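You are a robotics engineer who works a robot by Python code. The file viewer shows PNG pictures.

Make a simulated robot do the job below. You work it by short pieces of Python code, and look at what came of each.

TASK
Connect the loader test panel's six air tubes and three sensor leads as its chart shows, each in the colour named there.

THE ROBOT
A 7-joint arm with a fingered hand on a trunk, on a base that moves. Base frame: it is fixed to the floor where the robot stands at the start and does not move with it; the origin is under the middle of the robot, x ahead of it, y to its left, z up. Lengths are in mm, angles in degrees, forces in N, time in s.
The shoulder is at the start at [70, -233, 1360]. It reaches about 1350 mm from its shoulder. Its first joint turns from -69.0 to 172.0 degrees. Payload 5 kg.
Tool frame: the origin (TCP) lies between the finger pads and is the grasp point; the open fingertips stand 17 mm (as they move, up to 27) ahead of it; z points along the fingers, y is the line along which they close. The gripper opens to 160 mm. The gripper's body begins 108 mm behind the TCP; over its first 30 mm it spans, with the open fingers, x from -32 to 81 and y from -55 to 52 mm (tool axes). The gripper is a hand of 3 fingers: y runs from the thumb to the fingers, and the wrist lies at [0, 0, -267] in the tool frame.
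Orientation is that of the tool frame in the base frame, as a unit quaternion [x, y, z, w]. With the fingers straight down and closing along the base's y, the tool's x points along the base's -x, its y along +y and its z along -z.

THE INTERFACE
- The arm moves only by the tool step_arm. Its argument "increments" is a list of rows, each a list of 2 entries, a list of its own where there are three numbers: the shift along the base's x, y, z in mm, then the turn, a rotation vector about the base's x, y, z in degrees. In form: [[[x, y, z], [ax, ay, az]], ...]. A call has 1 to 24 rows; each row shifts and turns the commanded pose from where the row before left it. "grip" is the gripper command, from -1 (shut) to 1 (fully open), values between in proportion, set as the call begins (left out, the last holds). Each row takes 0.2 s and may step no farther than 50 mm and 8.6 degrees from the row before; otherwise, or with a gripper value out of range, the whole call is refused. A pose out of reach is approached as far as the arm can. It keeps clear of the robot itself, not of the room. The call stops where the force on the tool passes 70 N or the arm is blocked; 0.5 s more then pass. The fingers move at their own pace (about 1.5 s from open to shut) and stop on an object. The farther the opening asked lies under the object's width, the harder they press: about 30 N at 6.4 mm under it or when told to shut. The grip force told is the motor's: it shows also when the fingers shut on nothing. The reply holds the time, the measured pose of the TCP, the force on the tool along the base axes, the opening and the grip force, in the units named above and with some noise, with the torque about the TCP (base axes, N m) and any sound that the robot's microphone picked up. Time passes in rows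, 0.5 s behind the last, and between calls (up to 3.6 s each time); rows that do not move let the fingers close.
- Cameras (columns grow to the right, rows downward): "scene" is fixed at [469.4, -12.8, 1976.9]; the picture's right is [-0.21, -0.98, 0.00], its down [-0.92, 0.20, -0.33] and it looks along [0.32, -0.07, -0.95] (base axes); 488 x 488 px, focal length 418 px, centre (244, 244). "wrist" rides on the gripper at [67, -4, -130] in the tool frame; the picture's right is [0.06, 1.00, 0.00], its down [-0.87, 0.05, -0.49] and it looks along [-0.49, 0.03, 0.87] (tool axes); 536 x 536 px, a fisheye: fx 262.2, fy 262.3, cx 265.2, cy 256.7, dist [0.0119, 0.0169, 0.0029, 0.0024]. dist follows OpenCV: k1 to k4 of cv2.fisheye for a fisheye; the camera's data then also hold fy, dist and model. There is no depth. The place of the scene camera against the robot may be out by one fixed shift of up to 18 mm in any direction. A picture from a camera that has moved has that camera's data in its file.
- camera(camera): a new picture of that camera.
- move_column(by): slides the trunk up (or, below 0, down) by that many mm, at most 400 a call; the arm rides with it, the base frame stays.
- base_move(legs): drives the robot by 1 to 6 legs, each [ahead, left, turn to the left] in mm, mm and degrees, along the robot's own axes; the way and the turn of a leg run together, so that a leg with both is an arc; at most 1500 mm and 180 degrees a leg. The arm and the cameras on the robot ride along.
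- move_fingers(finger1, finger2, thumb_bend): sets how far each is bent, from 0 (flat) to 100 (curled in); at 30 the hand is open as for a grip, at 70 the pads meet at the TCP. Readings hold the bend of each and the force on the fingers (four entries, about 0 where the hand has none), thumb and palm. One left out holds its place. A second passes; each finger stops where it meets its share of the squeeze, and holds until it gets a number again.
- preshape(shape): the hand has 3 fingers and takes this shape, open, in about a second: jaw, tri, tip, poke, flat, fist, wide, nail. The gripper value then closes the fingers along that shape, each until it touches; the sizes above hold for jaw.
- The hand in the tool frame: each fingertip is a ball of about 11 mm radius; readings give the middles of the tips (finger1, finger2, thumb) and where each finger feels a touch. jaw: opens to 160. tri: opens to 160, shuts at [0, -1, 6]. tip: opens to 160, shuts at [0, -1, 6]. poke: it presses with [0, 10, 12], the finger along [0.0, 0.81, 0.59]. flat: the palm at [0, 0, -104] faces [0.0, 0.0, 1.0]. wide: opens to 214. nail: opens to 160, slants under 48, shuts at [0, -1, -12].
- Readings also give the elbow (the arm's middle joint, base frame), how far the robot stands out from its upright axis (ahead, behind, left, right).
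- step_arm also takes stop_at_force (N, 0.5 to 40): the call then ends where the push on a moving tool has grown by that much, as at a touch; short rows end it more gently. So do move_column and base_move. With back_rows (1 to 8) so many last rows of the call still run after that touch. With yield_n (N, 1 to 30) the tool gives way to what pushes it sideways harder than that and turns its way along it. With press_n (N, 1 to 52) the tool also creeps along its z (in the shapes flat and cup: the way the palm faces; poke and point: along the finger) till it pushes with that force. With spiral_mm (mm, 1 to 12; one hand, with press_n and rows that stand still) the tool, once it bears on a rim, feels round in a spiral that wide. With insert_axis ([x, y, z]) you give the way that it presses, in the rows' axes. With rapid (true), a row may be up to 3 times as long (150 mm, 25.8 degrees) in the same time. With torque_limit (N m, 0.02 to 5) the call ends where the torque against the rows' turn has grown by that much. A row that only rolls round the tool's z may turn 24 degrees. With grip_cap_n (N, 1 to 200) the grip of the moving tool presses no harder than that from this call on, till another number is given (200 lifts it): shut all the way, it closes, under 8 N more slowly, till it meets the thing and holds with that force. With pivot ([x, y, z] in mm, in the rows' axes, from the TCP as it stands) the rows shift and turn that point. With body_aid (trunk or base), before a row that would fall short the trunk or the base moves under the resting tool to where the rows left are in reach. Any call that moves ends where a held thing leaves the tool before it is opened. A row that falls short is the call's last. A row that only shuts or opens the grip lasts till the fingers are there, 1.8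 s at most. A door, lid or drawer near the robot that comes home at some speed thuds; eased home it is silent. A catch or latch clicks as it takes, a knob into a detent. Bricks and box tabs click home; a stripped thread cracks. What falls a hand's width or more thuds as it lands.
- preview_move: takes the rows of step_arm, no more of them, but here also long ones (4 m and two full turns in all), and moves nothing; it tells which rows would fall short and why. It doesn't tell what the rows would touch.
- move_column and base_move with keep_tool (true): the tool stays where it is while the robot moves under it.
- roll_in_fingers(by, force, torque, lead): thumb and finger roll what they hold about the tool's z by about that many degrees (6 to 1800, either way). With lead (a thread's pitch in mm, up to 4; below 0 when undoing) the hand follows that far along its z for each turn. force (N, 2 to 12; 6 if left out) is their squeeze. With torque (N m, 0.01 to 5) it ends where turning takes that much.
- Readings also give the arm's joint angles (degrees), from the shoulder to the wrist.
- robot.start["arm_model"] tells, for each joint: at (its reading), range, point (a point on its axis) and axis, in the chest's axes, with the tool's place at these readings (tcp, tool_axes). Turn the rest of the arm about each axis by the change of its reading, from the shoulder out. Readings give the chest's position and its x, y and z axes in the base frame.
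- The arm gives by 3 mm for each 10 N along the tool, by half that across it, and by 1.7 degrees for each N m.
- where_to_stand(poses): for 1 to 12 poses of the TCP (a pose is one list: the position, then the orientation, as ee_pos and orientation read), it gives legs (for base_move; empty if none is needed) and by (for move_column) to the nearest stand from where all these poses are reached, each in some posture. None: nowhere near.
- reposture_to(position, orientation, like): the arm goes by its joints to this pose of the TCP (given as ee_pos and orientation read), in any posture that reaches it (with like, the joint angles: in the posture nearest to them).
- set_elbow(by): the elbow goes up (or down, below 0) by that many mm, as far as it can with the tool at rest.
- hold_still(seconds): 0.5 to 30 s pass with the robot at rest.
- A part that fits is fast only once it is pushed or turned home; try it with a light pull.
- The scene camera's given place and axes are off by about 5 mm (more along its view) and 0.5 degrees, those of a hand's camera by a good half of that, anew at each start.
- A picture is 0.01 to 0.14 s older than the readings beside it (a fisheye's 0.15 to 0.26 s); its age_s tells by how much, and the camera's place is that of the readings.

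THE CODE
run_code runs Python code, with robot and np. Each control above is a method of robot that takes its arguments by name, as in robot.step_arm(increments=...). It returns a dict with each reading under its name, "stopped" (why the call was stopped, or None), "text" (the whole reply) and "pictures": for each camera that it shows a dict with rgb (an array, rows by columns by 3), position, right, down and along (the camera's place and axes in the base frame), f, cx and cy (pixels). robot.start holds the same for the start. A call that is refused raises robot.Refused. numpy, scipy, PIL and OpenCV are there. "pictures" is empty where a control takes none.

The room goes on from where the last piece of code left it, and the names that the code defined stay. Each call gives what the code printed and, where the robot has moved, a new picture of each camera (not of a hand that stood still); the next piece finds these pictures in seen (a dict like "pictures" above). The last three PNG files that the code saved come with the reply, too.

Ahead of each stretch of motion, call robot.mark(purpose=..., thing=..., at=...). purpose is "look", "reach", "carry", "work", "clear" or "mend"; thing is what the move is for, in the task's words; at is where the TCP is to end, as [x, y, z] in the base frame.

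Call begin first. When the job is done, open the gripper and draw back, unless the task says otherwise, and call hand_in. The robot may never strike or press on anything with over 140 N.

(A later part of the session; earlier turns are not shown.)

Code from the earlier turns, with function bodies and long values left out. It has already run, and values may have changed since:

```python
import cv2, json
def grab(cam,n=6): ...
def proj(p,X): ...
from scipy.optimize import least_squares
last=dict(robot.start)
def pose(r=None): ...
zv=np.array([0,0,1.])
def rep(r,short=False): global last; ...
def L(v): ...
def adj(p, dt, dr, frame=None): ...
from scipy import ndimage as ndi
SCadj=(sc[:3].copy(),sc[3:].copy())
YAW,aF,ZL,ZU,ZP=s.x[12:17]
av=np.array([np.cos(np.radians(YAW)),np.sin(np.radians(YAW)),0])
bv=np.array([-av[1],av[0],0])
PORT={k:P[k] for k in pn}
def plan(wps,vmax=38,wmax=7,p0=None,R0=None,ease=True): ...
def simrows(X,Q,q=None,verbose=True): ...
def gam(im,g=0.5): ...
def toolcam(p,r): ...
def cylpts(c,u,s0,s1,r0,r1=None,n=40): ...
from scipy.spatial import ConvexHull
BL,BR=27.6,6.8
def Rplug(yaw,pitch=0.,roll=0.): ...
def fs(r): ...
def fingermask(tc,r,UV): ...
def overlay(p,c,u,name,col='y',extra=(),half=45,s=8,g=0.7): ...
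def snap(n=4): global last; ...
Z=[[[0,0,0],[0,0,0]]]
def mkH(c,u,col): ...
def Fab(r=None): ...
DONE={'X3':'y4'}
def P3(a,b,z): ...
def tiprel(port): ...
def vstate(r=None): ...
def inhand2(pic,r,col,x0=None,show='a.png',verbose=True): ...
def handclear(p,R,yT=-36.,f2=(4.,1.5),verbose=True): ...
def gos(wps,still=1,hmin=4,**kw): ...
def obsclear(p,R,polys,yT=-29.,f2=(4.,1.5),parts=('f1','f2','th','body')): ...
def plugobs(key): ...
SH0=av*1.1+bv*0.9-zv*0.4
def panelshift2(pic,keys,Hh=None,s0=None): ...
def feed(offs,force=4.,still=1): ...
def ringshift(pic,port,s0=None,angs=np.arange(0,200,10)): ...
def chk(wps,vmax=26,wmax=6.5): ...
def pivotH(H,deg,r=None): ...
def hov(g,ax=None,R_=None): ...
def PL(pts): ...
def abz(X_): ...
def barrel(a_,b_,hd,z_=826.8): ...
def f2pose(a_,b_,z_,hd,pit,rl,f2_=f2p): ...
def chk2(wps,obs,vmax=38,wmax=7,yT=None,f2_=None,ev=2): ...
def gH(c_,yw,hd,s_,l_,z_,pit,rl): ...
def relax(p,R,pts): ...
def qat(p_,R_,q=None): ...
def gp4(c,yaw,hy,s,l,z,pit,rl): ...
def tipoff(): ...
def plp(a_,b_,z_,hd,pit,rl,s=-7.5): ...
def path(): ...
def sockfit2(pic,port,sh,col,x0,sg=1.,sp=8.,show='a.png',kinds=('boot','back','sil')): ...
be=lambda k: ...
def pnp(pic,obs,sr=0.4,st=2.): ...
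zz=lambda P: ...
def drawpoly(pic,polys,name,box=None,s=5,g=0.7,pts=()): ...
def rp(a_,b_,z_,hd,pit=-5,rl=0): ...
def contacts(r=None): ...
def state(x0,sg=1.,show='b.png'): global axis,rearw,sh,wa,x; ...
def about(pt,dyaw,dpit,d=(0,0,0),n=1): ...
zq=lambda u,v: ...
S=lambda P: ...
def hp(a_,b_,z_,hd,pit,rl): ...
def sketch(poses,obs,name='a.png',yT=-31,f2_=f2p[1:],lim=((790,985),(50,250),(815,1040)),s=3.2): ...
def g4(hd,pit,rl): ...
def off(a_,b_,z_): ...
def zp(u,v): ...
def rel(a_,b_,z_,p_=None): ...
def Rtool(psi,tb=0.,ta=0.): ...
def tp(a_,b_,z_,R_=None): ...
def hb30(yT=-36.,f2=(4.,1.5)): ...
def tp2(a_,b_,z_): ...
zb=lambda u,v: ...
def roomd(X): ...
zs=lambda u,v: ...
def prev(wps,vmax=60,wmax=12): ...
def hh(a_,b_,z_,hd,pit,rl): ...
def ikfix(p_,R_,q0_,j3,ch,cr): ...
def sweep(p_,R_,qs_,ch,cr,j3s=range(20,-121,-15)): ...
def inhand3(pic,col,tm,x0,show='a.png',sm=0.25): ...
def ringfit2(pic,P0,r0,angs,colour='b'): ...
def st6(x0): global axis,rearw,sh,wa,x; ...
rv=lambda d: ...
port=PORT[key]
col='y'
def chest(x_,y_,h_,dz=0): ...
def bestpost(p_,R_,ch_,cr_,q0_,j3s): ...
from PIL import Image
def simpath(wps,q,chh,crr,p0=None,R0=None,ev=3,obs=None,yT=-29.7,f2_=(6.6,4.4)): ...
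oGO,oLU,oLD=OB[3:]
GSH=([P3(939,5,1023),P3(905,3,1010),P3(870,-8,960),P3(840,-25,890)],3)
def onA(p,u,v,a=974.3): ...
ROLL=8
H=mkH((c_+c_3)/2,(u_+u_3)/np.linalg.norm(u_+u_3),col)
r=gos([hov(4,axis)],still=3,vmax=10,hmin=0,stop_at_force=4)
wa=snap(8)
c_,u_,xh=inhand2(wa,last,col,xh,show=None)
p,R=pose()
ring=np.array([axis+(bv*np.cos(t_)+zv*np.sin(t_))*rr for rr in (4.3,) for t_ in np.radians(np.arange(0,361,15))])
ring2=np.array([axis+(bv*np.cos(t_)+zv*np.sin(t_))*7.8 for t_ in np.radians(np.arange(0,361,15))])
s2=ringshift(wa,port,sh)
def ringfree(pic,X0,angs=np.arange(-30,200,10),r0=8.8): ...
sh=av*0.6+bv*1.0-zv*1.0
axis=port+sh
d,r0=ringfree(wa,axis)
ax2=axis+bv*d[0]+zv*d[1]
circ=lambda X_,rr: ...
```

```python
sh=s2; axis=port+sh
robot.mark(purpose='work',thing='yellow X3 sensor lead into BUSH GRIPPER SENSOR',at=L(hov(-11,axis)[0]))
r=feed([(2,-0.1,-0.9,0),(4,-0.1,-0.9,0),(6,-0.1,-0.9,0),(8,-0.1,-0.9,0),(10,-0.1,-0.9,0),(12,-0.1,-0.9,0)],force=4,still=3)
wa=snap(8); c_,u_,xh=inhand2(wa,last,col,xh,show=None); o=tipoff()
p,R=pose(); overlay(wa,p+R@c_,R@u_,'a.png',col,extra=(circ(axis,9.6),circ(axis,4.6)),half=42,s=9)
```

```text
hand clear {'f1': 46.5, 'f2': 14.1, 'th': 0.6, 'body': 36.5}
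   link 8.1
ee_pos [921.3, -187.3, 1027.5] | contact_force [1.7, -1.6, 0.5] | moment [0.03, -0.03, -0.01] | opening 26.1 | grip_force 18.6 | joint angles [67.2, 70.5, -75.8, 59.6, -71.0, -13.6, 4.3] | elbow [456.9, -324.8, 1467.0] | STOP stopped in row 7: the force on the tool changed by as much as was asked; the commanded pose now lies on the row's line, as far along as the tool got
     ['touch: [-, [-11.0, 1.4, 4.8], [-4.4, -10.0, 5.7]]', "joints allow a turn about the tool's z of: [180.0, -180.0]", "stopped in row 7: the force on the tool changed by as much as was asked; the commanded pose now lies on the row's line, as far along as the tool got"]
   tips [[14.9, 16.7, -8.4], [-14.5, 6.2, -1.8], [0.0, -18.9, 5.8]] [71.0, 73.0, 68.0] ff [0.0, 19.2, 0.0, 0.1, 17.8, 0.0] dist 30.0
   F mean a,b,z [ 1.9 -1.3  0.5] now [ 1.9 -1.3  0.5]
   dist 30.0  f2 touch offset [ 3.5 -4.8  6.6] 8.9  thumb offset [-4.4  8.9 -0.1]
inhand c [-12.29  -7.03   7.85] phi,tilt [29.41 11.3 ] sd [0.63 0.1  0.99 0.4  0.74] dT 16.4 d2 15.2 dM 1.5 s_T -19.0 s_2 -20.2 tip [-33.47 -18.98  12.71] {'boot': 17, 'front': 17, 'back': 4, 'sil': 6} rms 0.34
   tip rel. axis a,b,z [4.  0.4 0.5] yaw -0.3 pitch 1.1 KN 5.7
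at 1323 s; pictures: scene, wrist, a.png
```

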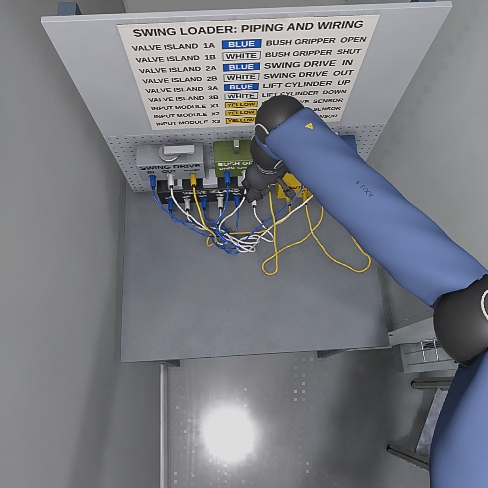

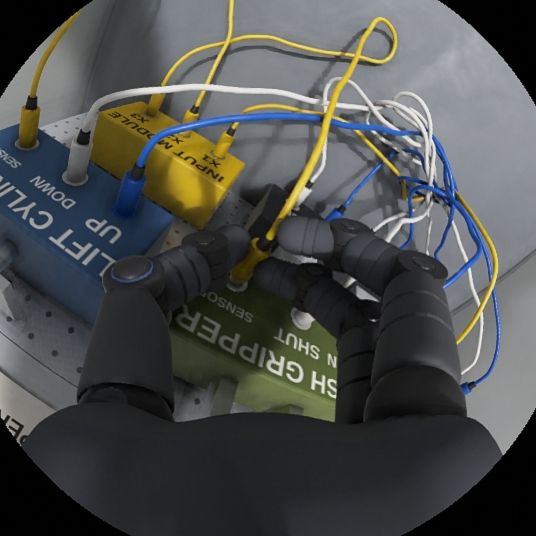

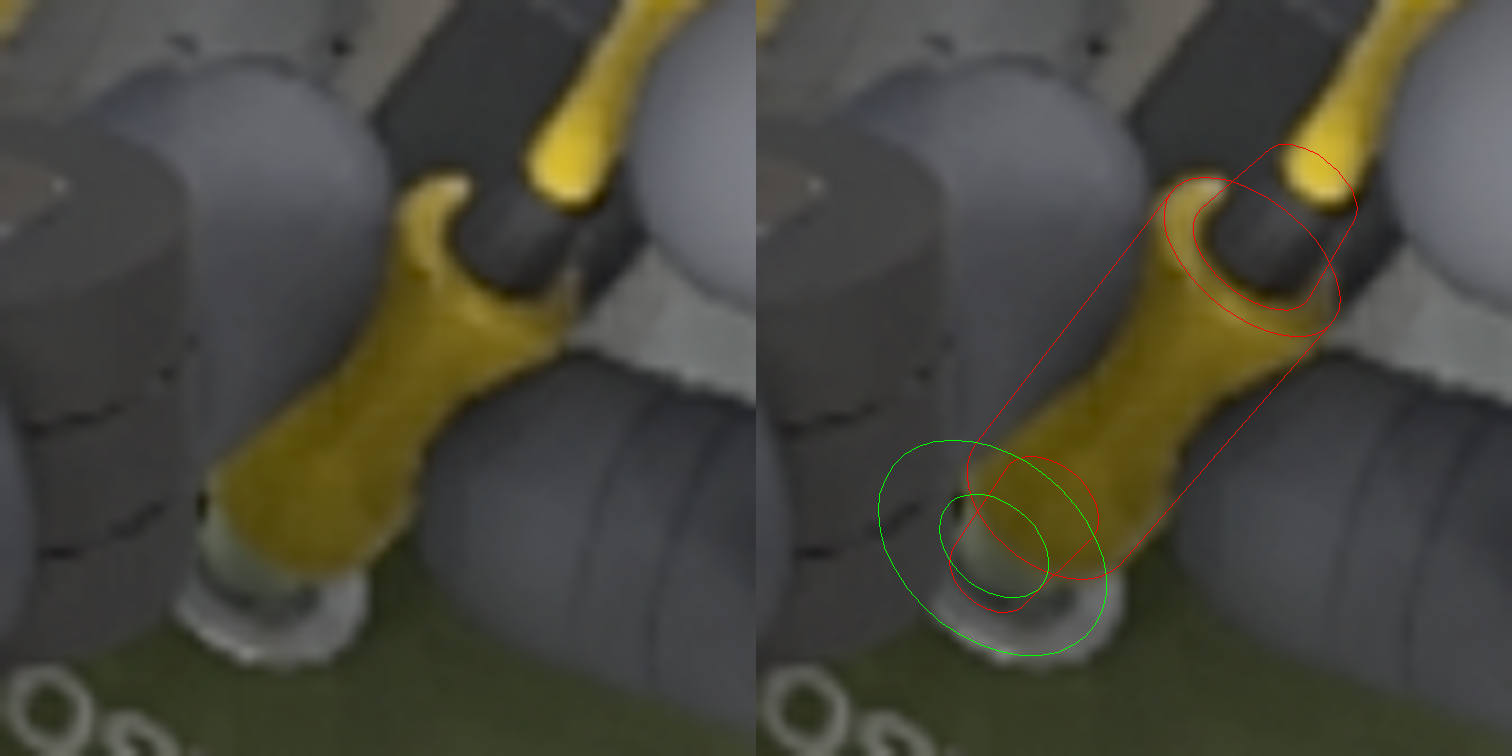

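```python
state([6,0,0],1.)
H2=mkH(c_,u_,col); H0=H; H=H2; tipoff(); H=H0; tipoff()
```

```text
   ring shift b,z [1.01 0.22] n 12 rms 0.17
   panel shift a,b,z [ 0.6  0.9 -1.1]
   sockfit gap 6.0 yaw -0.2 pitch 3.5 db 0.0 dz -0.0 sd [0.6 0.5 1.3] {'boot': 17, 'front': 0, 'back': 5, 'sil': 7} rms 0.32
    f2 [-27.8  13.    7.4] th [-26.3 -16.4   1.9] touch-f2 [-27.    6.7   1.2] touch-th [-26.9  -6.5   1.2]
   axis rel. tips mid s,l,up [ 1.1  0.9 -6.6]  tips ahead of rear 6.9  axis pt rel. socket axis b,z [ 0.1 -1.8]
   tip rel. axis a,b,z [3.6 0.  0.6] yaw 0.4 pitch 1.6 KN 5.7
   tip rel. axis a,b,z [ 4.1 -0.5  0.3] yaw -0.3 pitch 1.1 KN 5.7
at 1323 s; pictures: b.png
```

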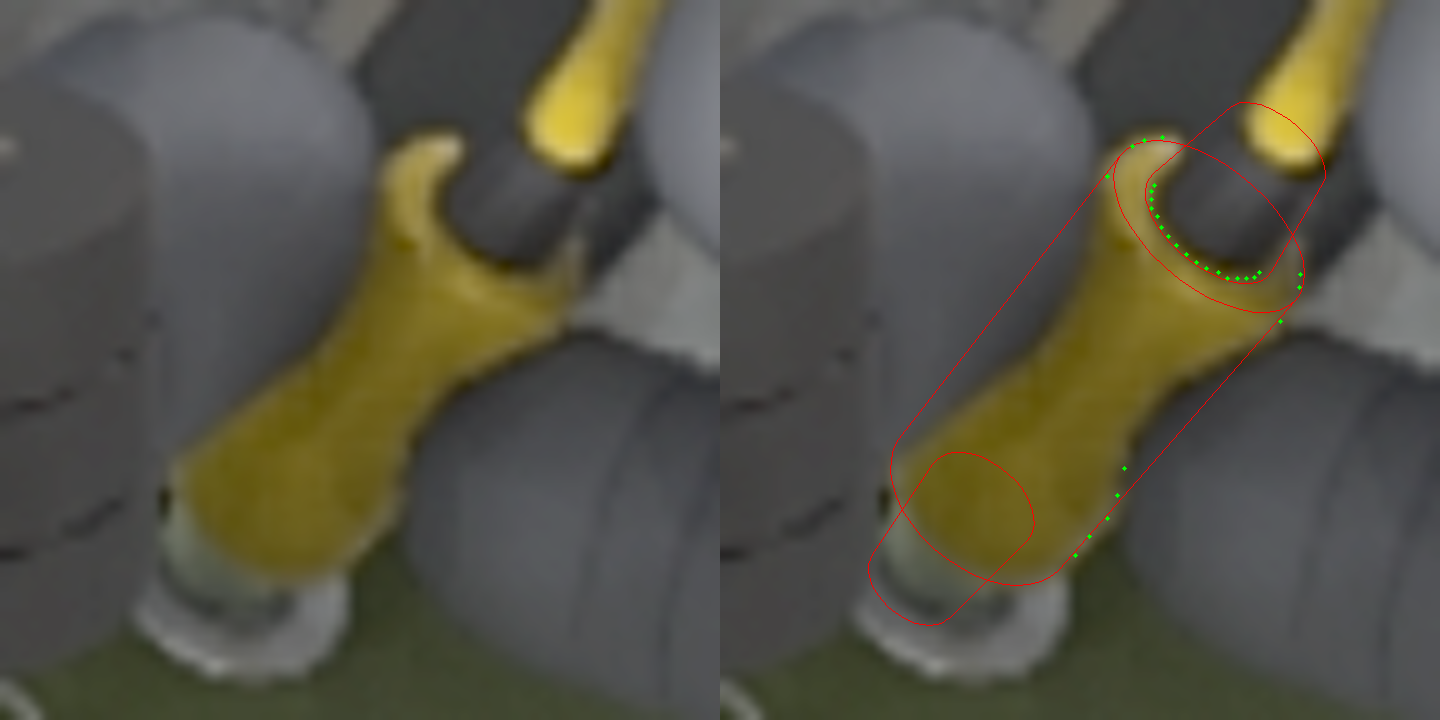

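```python
r=feed([(1.2,0,0.3,0.5),(2.5,0,0.6,1.0),(3.8,0,0.8,1.5),(5,0,1.0,2.0)],force=13,still=3)
print([l for l in r['text'].split('\n') if 'sound' in l.lower()])
state([4,0,1],1.2); c_,u_,xh=inhand2(wa,last,col,xh,show=None); H=mkH(c_,u_,col); tipoff(); H=H0
```

```text
hand clear {'f1': 43.7, 'f2': 10.9, 'th': -0.4, 'body': 37.9}
   link 6.7
ee_pos [925.6, -188.0, 1027.9] | contact_force [-9.6, 1.3, 0.0] | moment [0.01, 0.04, -0.02] | opening 25.6 | grip_force 18.8 | joint angles [66.5, 71.2, -75.8, 61.0, -69.2, -14.5, 4.6] | elbow [454.2, -333.0, 1466.4]  
     ['mean force: [-8.74, 0.82, -1.06]', 'touch: [-, [-10.7, 0.5, 4.4], [-4.0, -9.7, 6.5]]', "joints allow a turn about the tool's z of: [180.0, -180.0]"]
   tips [[14.9, 16.7, -8.4], [-14.5, 6.2, -1.8], [0.0, -18.9, 5.8]] [71.0, 73.0, 68.0] ff [0.0, 18.8, 0.0, 0.1, 18.0, 0.0] dist 30.0
   F mean a,b,z [-8.8 -0.5 -1.1] now [-9.7 -0.1  0. ]
   dist 30.0  f2 touch offset [ 3.8 -5.7  6.2] 9.2  thumb offset [-4.   9.2  0.7]
[]
   ring shift b,z [0.48 1.18] n 12 rms 0.21
   panel shift a,b,z [ 1.1  1.5 -0.4]
   sockfit gap 4.2 yaw -0.2 pitch 3.6 db 0.1 dz -0.0 sd [0.6 0.5 1.4] {'boot': 17, 'front': 0, 'back': 5, 'sil': 7} rms 0.30
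    f2 [-25.   12.7   6.9] th [-23.1 -16.7   1.5] touch-f2 [-23.8   5.4   1.3] touch-th [-24.   -6.9  -0.1]
   axis rel. tips mid s,l,up [ 0.8  1.3 -6.1]  tips ahead of rear 8.1  axis pt rel. socket axis b,z [ 0.2 -1.6]
inhand c [-11.88  -6.21   8.13] phi,tilt [29.66 12.47] sd [0.68 0.09 1.07 0.4  0.77] dT 17.0 d2 15.0 dM 1.8 s_T -18.3 s_2 -19.7 tip [-32.93 -18.2   13.48] {'boot': 17, 'front': 16, 'back': 5, 'sil': 7} rms 0.41
   tip rel. axis a,b,z [6.1 0.2 0.1] yaw 0.3 pitch 2.3 KN 4.5
at 1325 s; pictures: scene, wrist, b.png
```

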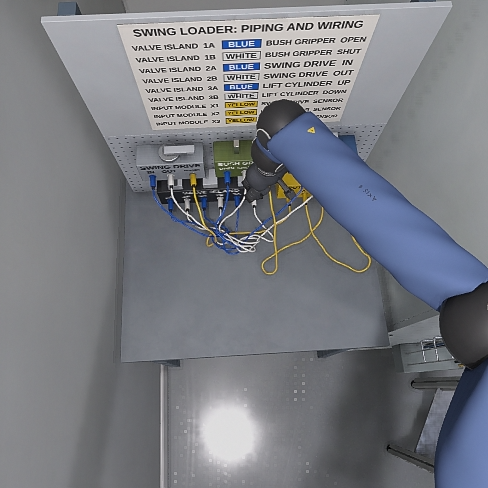

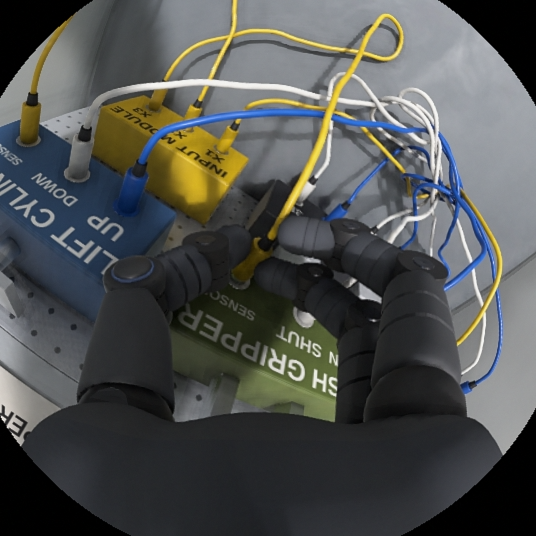

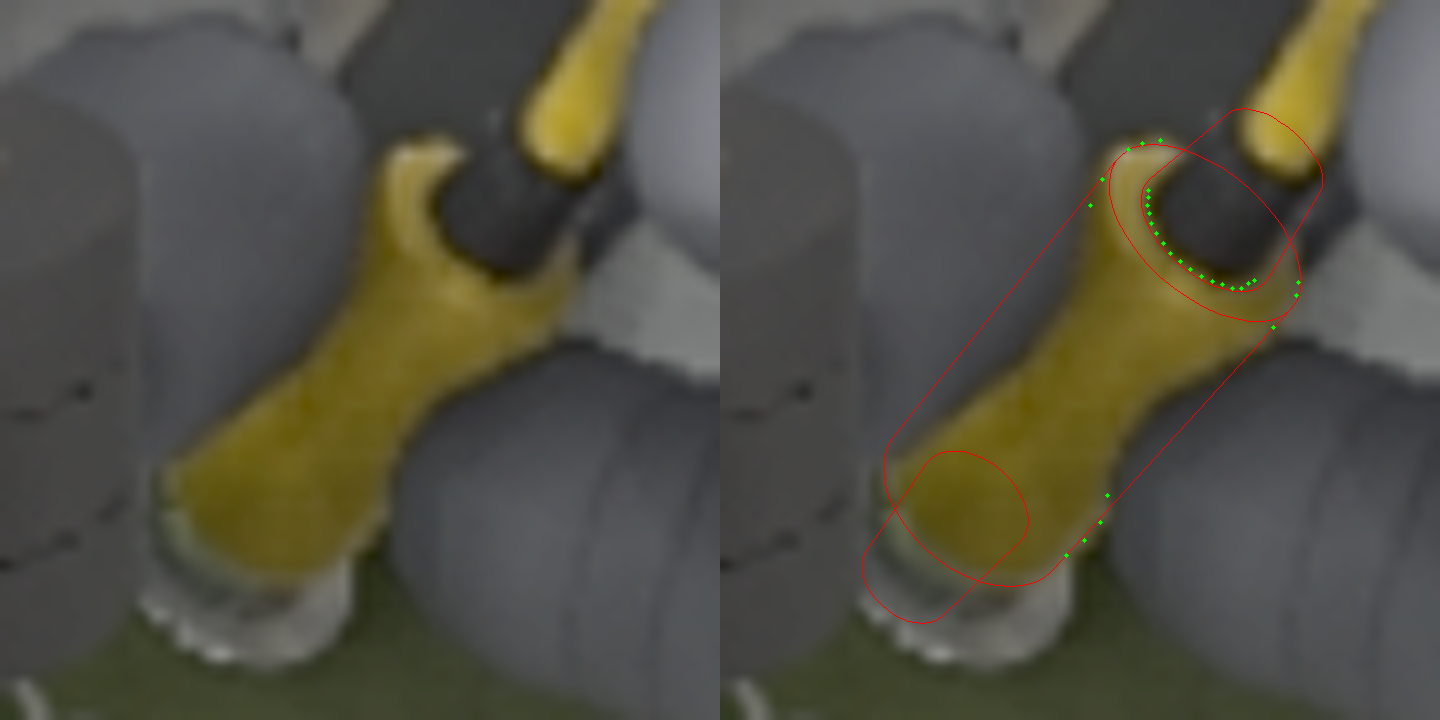

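```python
r=feed([(1.2,0,0.3,0.3),(2.4,0,0.5,0.6),(3.6,0,0.7,0.9),(4.8,0,0.8,1.1),(5.8,0,0.8,1.2)],force=14,still=3)
print([l for l in r['text'].split('\n') if 'sound' in l.lower()])
state([1.5,0,1],2); c_,u_,xh=inhand2(wa,last,col,xh,show=None); H=mkH(c_,u_,col); tipoff(); H=H0
```

```text
hand clear {'f1': 39.5, 'f2': 6.6, 'th': -4.0, 'body': 36.4}
   link 3.0
ee_pos [928.0, -189.4, 1027.6] | contact_force [-8.4, 0.0, -0.8] | moment [0.01, 0.02, -0.05] | opening 25.4 | grip_force 19.6 | joint angles [66.5, 70.9, -75.8, 60.7, -68.7, -15.2, 4.8] | elbow [455.4, -331.7, 1468.0]  
     ['mean force: [-9.05, 0.34, -1.04]', 'touch: [-, [-10.8, 1.9, 5.2], [-4.0, -8.5, 6.6]]', "joints allow a turn about the tool's z of: [180.0, -180.0]", 'heard: snap']
   tips [[14.9, 16.7, -8.4], [-14.9, 6.2, -0.1], [0.0, -16.5, 5.1]] [71.0, 73.0, 68.0] ff [0.1, 19.5, 0.1, 0.0, 19.0, 0.1] dist 27.6
   F mean a,b,z [-9. -1. -1.] now [-8.3 -1.2 -0.8]
   dist 27.6  f2 touch offset [ 4.1 -4.3  5.3] 8.0  thumb offset [-4.   8.   1.5]
[]
   ring shift b,z [-0.39 -1.01] n 14 rms 0.18
   panel shift a,b,z [ 0.6  1.  -0.9]
   sockfit gap -0.4 yaw 0.0 pitch 3.2 db 0.2 dz 0.0 sd [0.6 0.5 1.5] {'boot': 17, 'front': 0, 'back': 5, 'sil': 4} rms 0.14
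    f2 [-18.7  12.7   5.6] th [-19.1 -14.7   2. ] touch-f2 [-18.7   6.6   0.5] touch-th [-19.2  -5.9  -0.2]
   axis rel. tips mid s,l,up [ 0.6  0.4 -5. ]  tips ahead of rear 8.5  axis pt rel. socket axis b,z [ 0.2 -1.1]
inhand c [-12.41  -5.88   9.41] phi,tilt [29.39 12.11] sd [0.6  0.3  1.28 0.95 2.13] dT 15.6 d2 14.5 dM 2.3 s_T -20.2 s_2 -19.5 tip [-33.53 -17.78  14.61] {'boot': 17, 'front': 0, 'back': 5, 'sil': 4} rms 0.13
   tip rel. axis a,b,z [12.2  0.6 -0.3] yaw 0.3 pitch 3.3 KN 0.1
at 1327 s; pictures: scene, wrist, b.png
```

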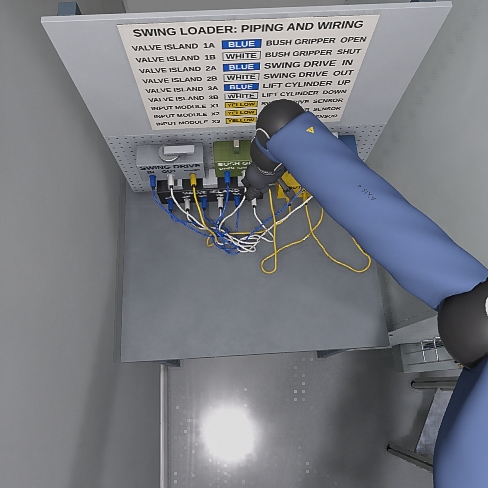

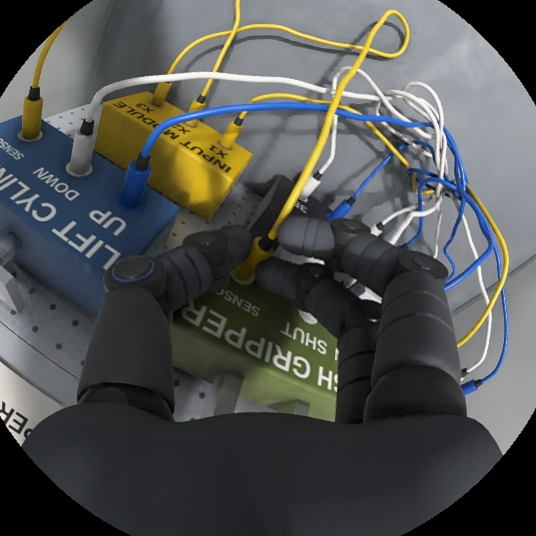

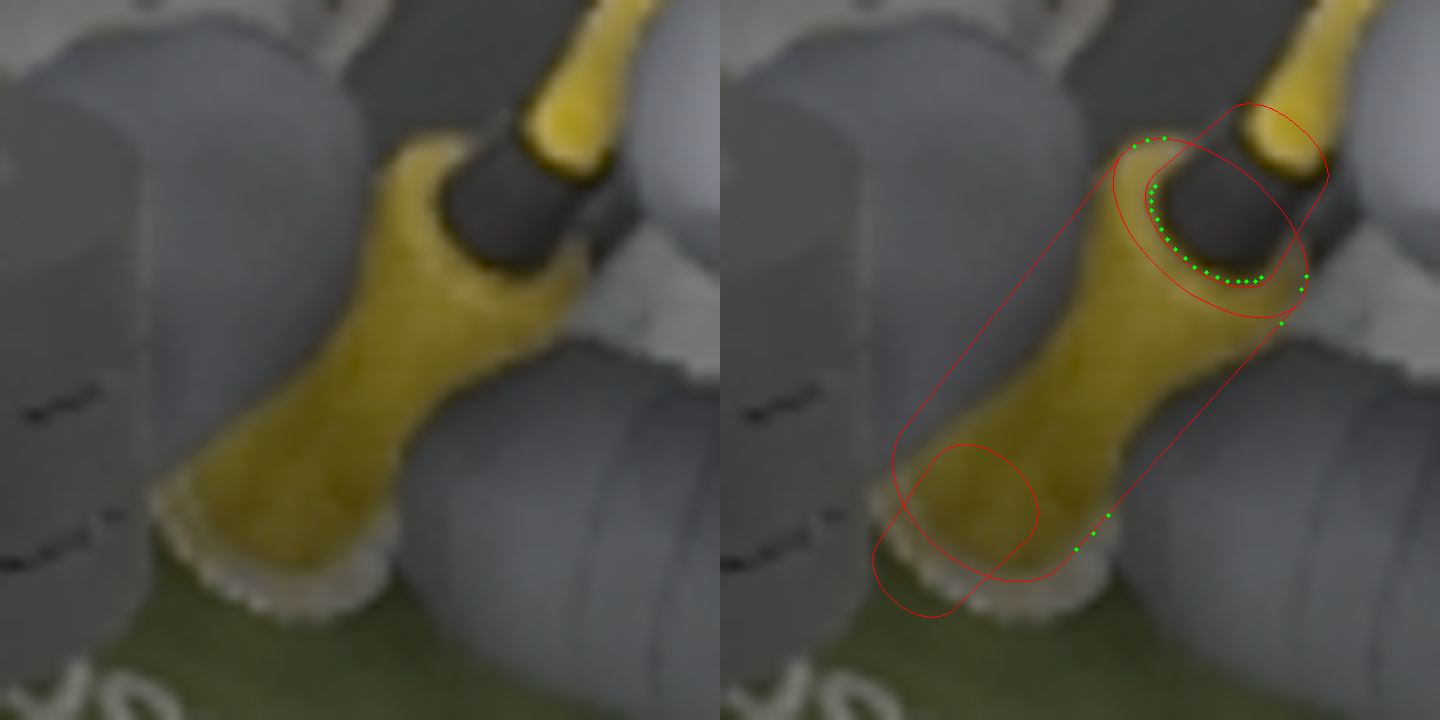

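```python
r=rep(robot.step_arm(increments=[[L(-av*1.8),[0,0,0]]]*3+Z*3)); fs(r); Fab(r); vstate()
state([0,0,1],2)
```

```text
ee_pos [928.3, -189.2, 1027.6] | contact_force [5.1, -1.6, -1.5] | moment [0.0, 0.02, -0.01] | opening 25.4 | grip_force 18.8 | joint angles [66.2, 71.7, -75.7, 62.3, -68.1, -15.7, 5.2] | elbow [451.2, -339.2, 1467.2]  
     ['mean force: [5.37, -1.37, -1.64]', 'touch: [-, [-9.7, 1.5, 5.9], [-3.5, -10.1, 5.7]]', "joints allow a turn about the tool's z of: [170.0, -180.0]"]
   tips [[14.9, 16.7, -8.4], [-14.9, 6.2, -0.1], [0.1, -17.1, 6.4]] [71.0, 73.0, 68.0] ff [0.0, 19.4, 0.1, 0.1, 18.5, 0.0] dist 28.5
   F mean a,b,z [ 5.5 -0.6 -1.6] now [ 5.3 -0.8 -1.5]
   dist 28.5  f2 touch offset [ 5.2 -4.7  6. ] 9.2  thumb offset [-3.6  7.  -0.7]
   ring shift b,z [-0.84  1.44] n 14 rms 0.22
   panel shift a,b,z [ 1.4  0.4 -0.3]
   sockfit gap -0.1 yaw 0.2 pitch 2.7 db 0.0 dz -0.0 sd [0.6 0.5 1.3] {'boot': 17, 'front': 0, 'back': 6, 'sil': 4} rms 0.22
    f2 [-19.8  12.8   5.8] th [-19.5 -15.3   1.1] touch-f2 [-20.3   5.7  -0.1] touch-th [-20.   -7.4   1.1]
   axis rel. tips mid s,l,up [ 0.4  0.5 -4.6]  tips ahead of rear 8.0  axis pt rel. socket axis b,z [-0. -1.]
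at 1328 s; pictures: scene, wrist, b.png
```

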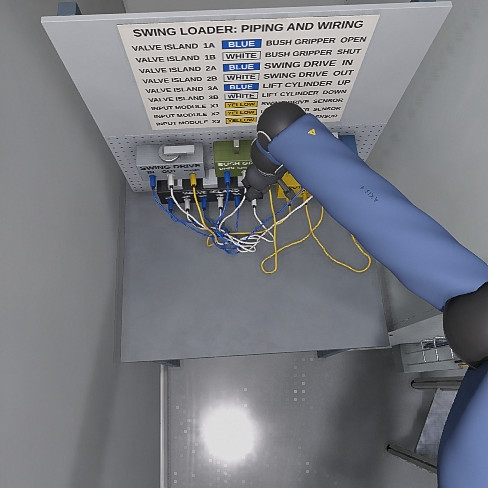

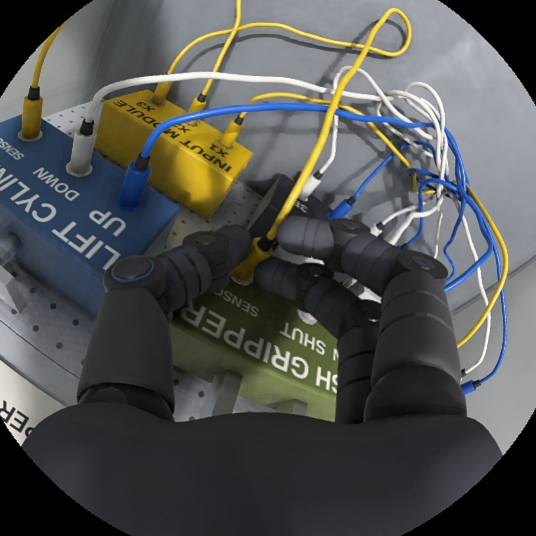

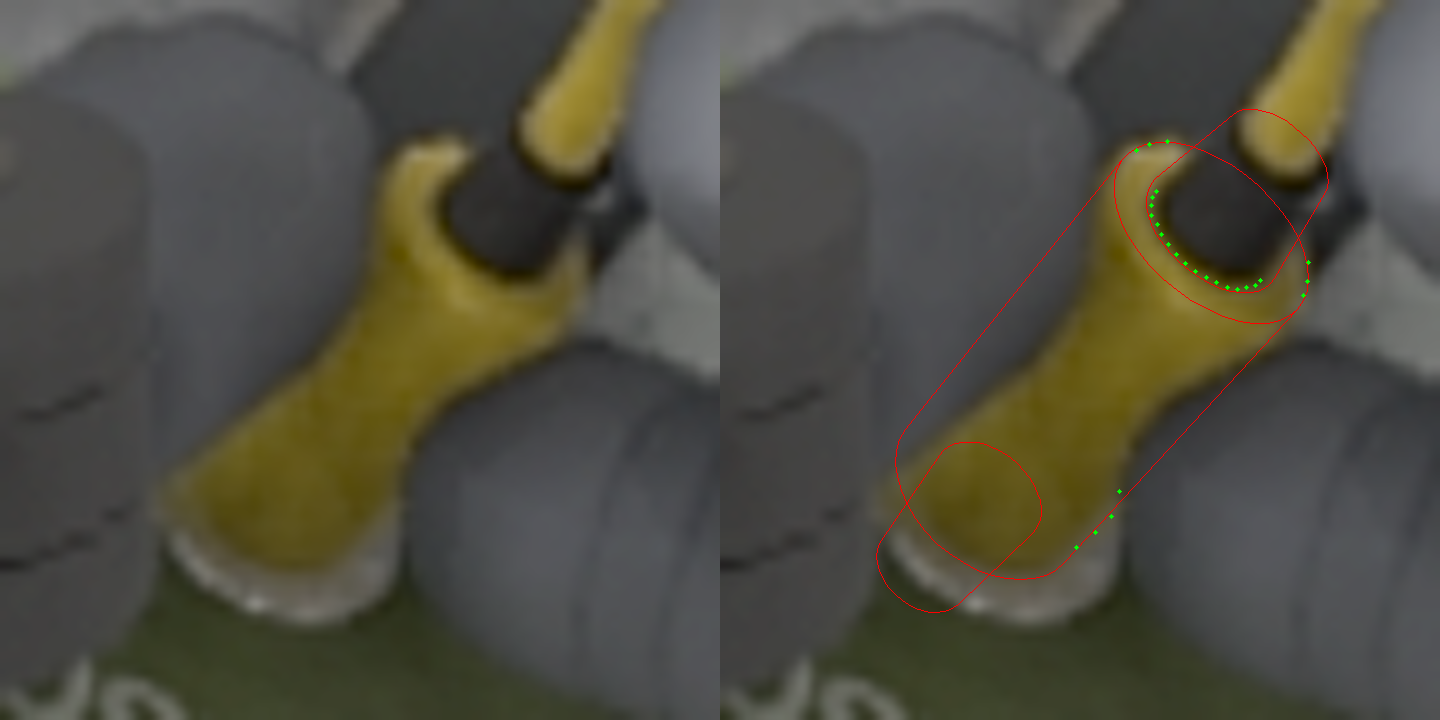

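```python
DONE['GS']=True
robot.mark(purpose='clear',thing='yellow X3 sensor lead, seated in BUSH GRIPPER SENSOR',at=L(P3(760,-40,1120)))
r=rep(robot.move_fingers(thumb_bend=62.5,finger2=70)); fs(r); Fab(r); print(r.get('touch')); tiprel(axis)
p,R=pose(); print(obsclear(p,R,[GSH,*plugobs('Gshut'),*plugobs('GS')],last['fingertips'][2][1],tuple(last['fingertips'][1][1:])))
```

```text
ee_pos [926.8, -189.8, 1028.0] | contact_force [-0.8, 0.7, -0.5] | moment [-0.02, -0.03, 0.04] | opening 34.7 | grip_force 0.9 | joint angles [66.2, 71.7, -75.7, 62.4, -68.1, -15.6, 5.2] | elbow [451.2, -339.2, 1467.2]  
     ['mean force: [1.07, 0.14, -0.67]']
   tips [[14.9, 16.7, -8.4], [-15.5, 10.9, 7.1], [0.1, -28.5, 4.6]] [71.0, 70.0, 62.0] ff [0.0, 0.1, 0.0, 0.0, 0.1, 0.0] dist 42.4
   F mean a,b,z [ 1.   0.3 -0.7] now [-0.9  0.6 -0.5]
None
    f2 [-21.3  15.1  -1.3] th [-16.3 -26.4   5.6]
[9.4, 7.5, 7.8, -1.9, 2.4]
at 1329 s; pictures: scene, wrist
```

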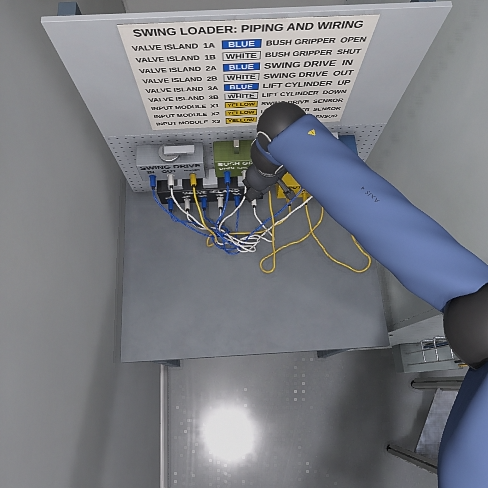

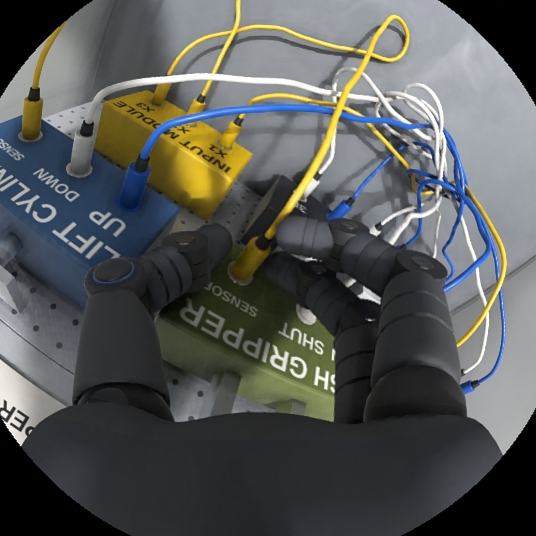

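```python
p,R=pose()
off=lambda a_,b_,z_:(p+av*a_+bv*b_+zv*z_,R)
wps=[off(-1,3.5,3),off(-3,4,13),off(-9,3,26),off(-35,2,42),hh(810,-25,1090,0,10,12),hh(715,0,1105,0,16,14)]
chk2(wps,[GSH,*plugobs('Gshut'),*plugobs('GS'),oLU],vmax=30,wmax=6,ev=1); rows,X,Q=plan(wps,30,6); simrows(X,Q); print(prev(wps))
```

```text
0 [ 945.  -52. 1028.] q [ 66.  71. -76.  61. -68. -15.   4.] hc -3.6 [9.4, 7.5, 7.8, -1.9, 2.4, 49.1]
1 [ 942.  -48. 1039.] q [ 67.  71. -76.  62. -69. -15.   5.] hc -1.1 [14.2, 12.2, 12.4, 3.2, 7.2, 56.2]
2 [ 929.  -49. 1060.] q [ 67.  73. -75.  65. -71. -16.   7.] hc 12.5 [34.0, 32.1, 32.3, 16.3, 16.7, 58.5]
3 [ 906.  -50. 1071.] q [ 67.  76. -75.  71. -72. -17.  10.] hc 37.8 [47.9, 49.2, 47.1, 35.7, 33.6, 60.1]
4 [ 882.  -48. 1075.] q [ 65.  79. -75.  79. -69. -19.  15.] hc 64.7 [56.9, 64.5, 60.7, 55.4, 50.6, 63.4]
5 [ 856.  -44. 1077.] q [ 64.  82. -75.  87. -66. -21.  20.] hc 90.4 [66.3, 82.6, 77.1, 76.3, 70.8, 72.2]
6 [ 831.  -38. 1079.] q [ 62.  85. -75.  93. -64. -24.  24.] hc 116.1 [79.7, 103.6, 97.1, 98.3, 91.9, 86.0]
7 [ 805.  -33. 1082.] q [ 61.  87. -76.  99. -61. -27.  27.] hc 141.4 [98.1, 126.1, 119.1, 121.8, 114.9, 104.5]
8 [ 780.  -27. 1085.] q [ 61.  88. -77. 104. -60. -30.  30.] hc 166.0 [118.9, 149.4, 142.1, 145.7, 138.5, 123.8]
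9 [ 756.  -21. 1088.] q [ 60.  89. -77. 108. -59. -33.  33.] hc 190.4 [140.5, 173.1, 165.7, 169.9, 162.6, 144.1]
10 [ 731.  -14. 1092.] q [ 60.  90. -77. 112. -59. -36.  36.] hc 214.7 [162.8, 197.2, 189.8, 194.4, 187.0, 165.2]
11 [ 713.   -9. 1095.] q [ 59.  91. -78. 115. -59. -38.  38.] hc 232.9 [179.8, 215.5, 208.0, 212.9, 205.5, 181.5]
12 [ 705.   -6. 1096.] q [ 59.  91. -78. 117. -59. -39.  39.] hc 241.3 [187.8, 224.0, 216.5, 221.6, 214.2, 189.4]
sim end q [ 59.  91. -78. 117. -59. -39.  39.] min margin 12 min clear 55 rows 12
every row is in reach
fingertips at the last pose, as now bent (base frame): [[675.0, -97.0, 1093.0], [709.0, -93.0, 1096.0], [706.0, -135.0, 1100.0]]
at 1329 s; pictures: scene, wrist
```

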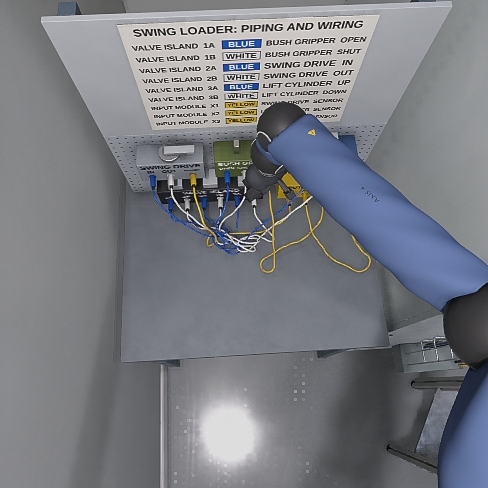

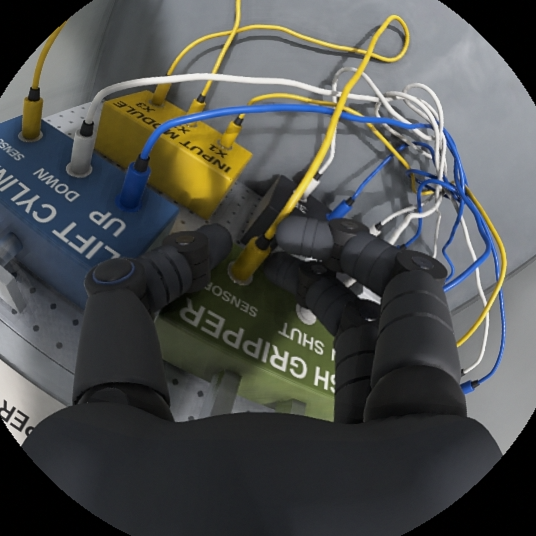

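```python
steps=[(-0.5,3.5,2.5),(-2,0.5,8),(-5,-0.5,12),(-14,-1,14),(-26,0,10),(-30,2,5)]
rows=[[L(av*a_+bv*b_+zv*z_),[0,0,0]] for a_,b_,z_ in steps]
r=rep(robot.step_arm(increments=rows)); print(r.get('touch')); print(abz(pose()[0]))
if not r['stopped']:
    W=hh(715,0,1105,0,16,14); p,R=pose()
    print('open hand clear',handclear(p,R,-92,(91,6),False))
    r=gos([W],still=4,vmax=30,grip=1); fs(r)
sc=adj(grab('scene',14),*SCadj)
drawpoly(sc,[],'s.png',box=(125,125,385,300),s=6,g=0.8)
wa=snap(8); Image.fromarray(gam(wa['rgb'],0.8)).resize((1340,1340),Image.LANCZOS).save('w.png')
```

```text
ee_pos [848.0, -173.9, 1080.6] | contact_force [0.3, -0.1, 0.8] | moment [-0.02, 0.02, -0.01] | opening 34.4 | grip_force 0.0 | joint angles [65.8, 79.1, -73.3, 80.7, -73.9, -18.4, 16.6] | elbow [417.1, -394.6, 1493.6]  
     ["joints allow a turn about the tool's z of: [160.0, -190.0]"]
None
[ 864.3  -47.6 1080.6]
open hand clear 53.1
sim end q [ 59.  91. -77. 117. -58. -39.  39.] min margin 11 min clear 57 rows 8
   hand clear start 81 min 94 end 241
ee_pos [698.0, -108.0, 1096.9] | contact_force [0.7, -0.2, -0.5] | moment [-0.02, 0.02, -0.01] | opening 159.3 | grip_force 0.2 | joint angles [57.2, 90.7, -75.0, 117.0, -59.6, -39.1, 39.3] | elbow [351.0, -474.4, 1535.6]  
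     ['mean force: [-0.08, 0.13, 0.1]', "joints allow a turn about the tool's z of: [130.0, -210.0]"]
   tips [[15.7, 91.1, 5.6], [-14.6, 90.6, 5.7], [-0.6, -91.8, 5.9]] [30.0, 30.0, 30.0] ff [0.0, 0.1, 0.1, 0.0, 0.0, 0.1] dist 182.9
at 1333 s; pictures: scene, wrist, s.png, w.png
```

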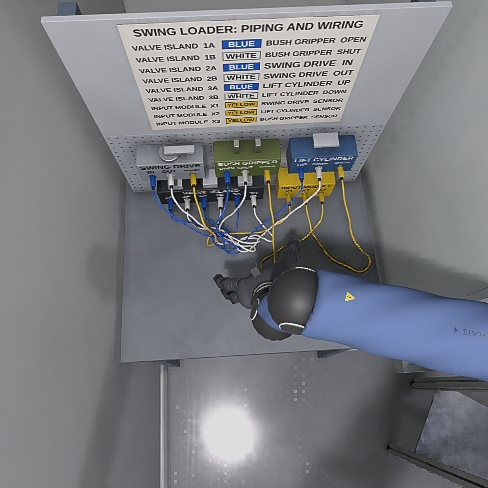

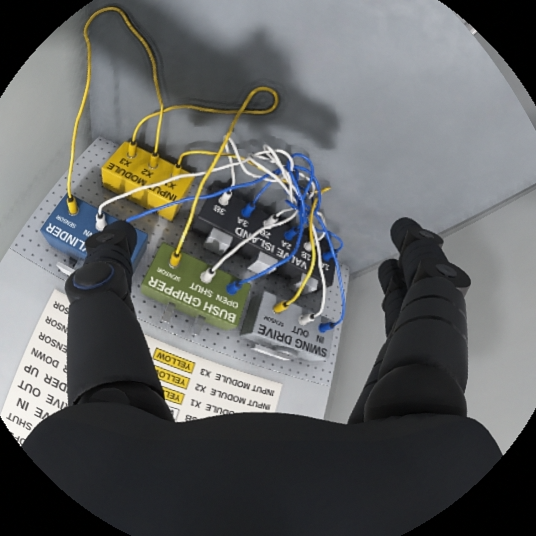

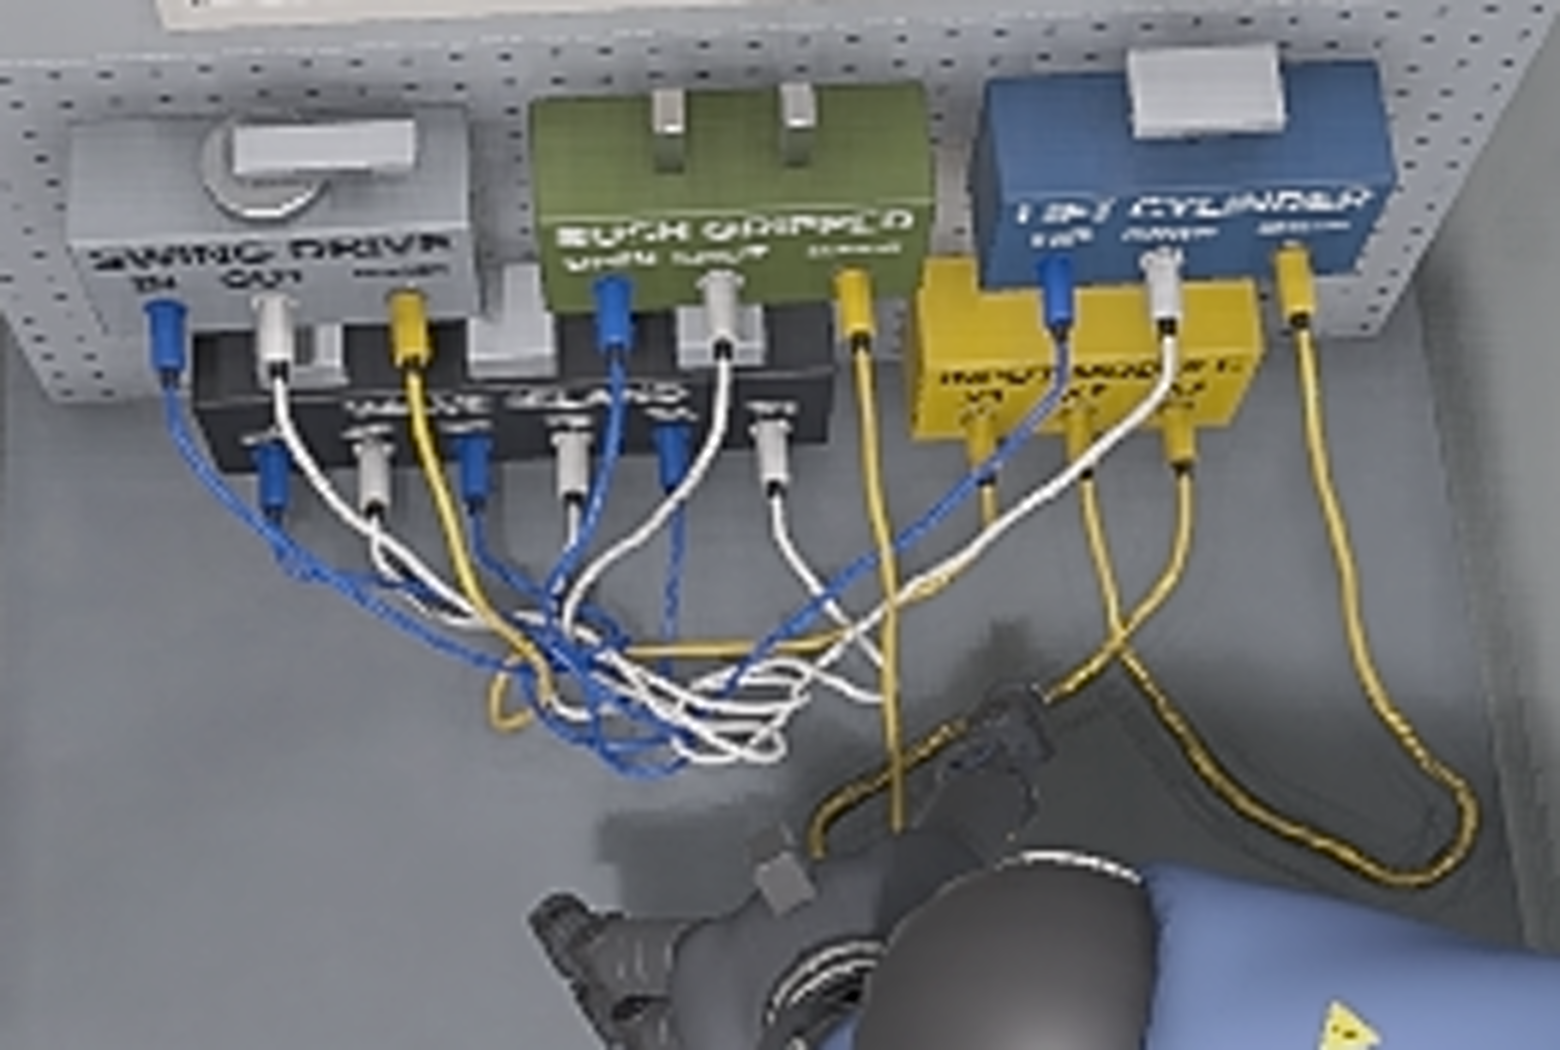

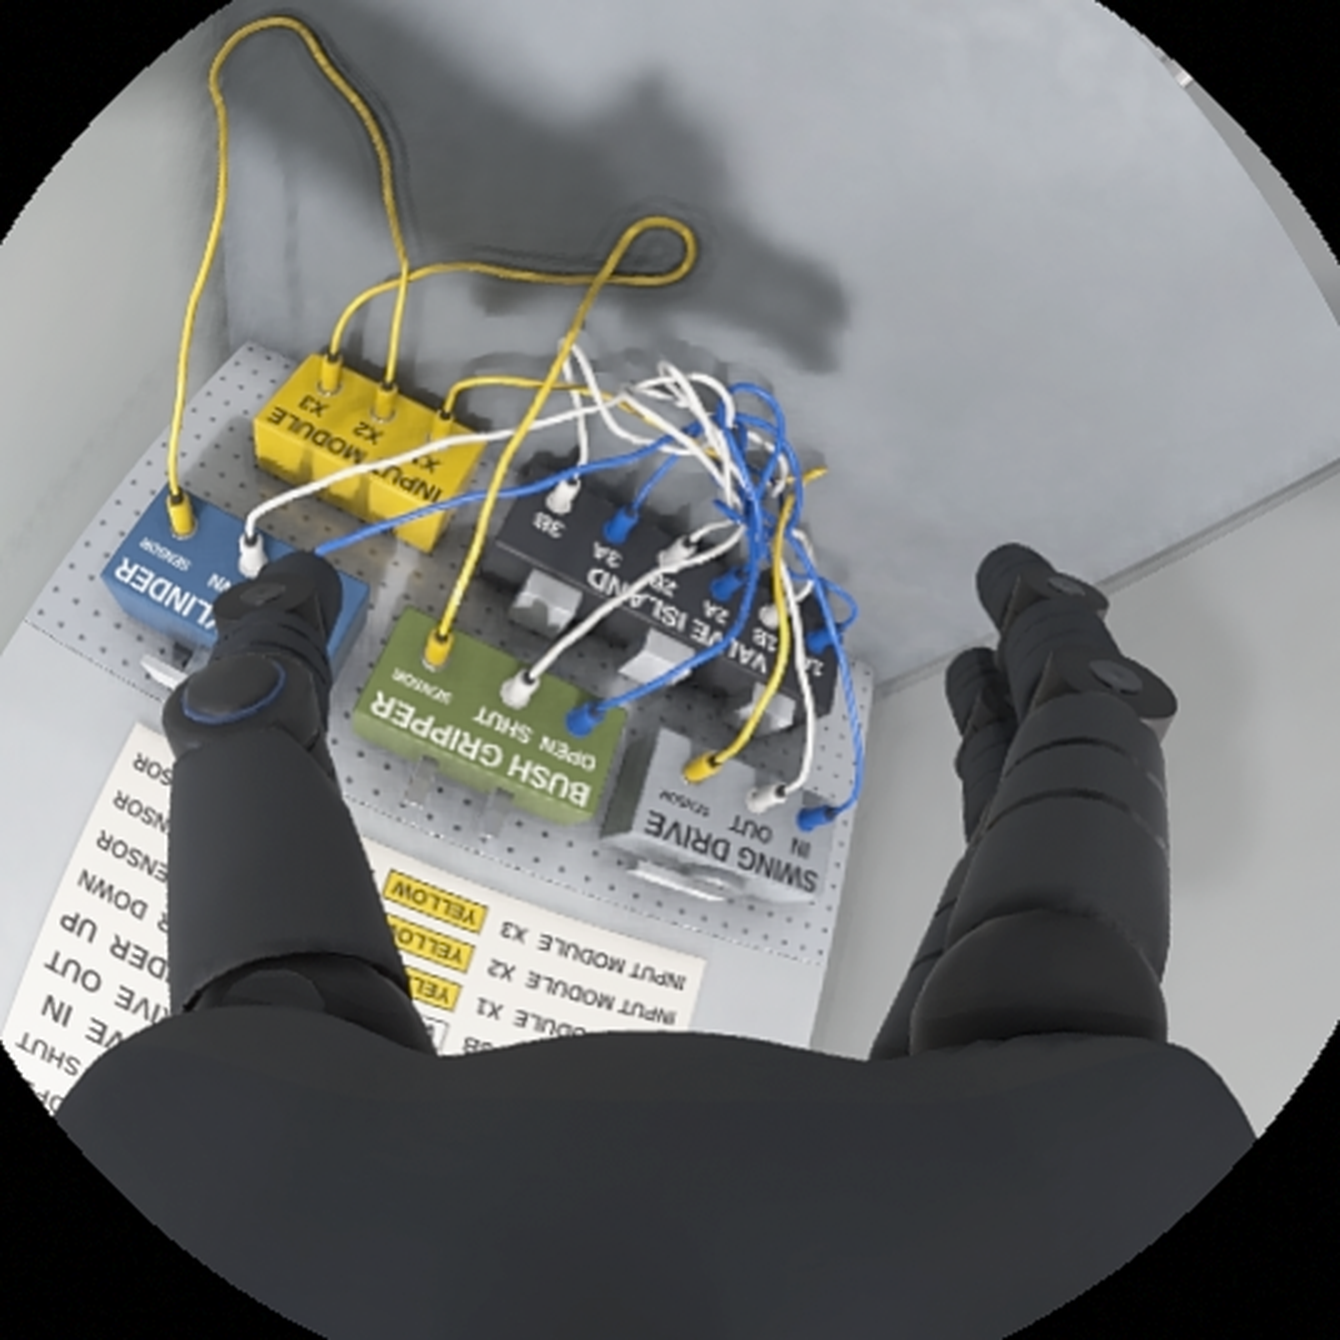

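```python
sc=adj(grab('scene',20),*SCadj); wa=snap(12)
def tile(pic,k,half,s):
    P_=PORT[k]+SH0; c=P_-av*BL/2; uv=proj(pic,c); x0=int(uv[0]-half); y0=int(uv[1]-half)
    im=cv2.resize(gam(pic['rgb'],0.75)[y0:y0+2*half,x0:x0+2*half],None,fx=s,fy=s,interpolation=cv2.INTER_CUBIC)
    T=lambda q:np.round((q-[x0,y0]+.5)*s-.5).astype(np.int32)
    q=proj(pic,cylpts(c,av,-BL/2,BL/2,BR,BR)); cv2.polylines(im,[T(q[ConvexHull(q).vertices])],True,(255,0,0),1)
    cv2.putText(im,k,(4,20),cv2.FONT_HERSHEY_SIMPLEX,0.7,(0,255,0),2); return im
ks=['Sin','Sout','SS','Gopen','Gshut','GS','Lup','Ldown','LS','1A','1B','2A','2B','3A','3B','X1','X2','X3']
for pic,nm,half,s in ((sc,'s.png',13,10),(wa,'w.png',16,8)):
    t=[tile(pic,k,half,s) for k in ks]
    Image.fromarray(np.vstack([np.hstack(t[i:i+6]) for i in (0,6,12)])).save(nm)
```

```text
at 1333 s; pictures: s.png, w.png
```

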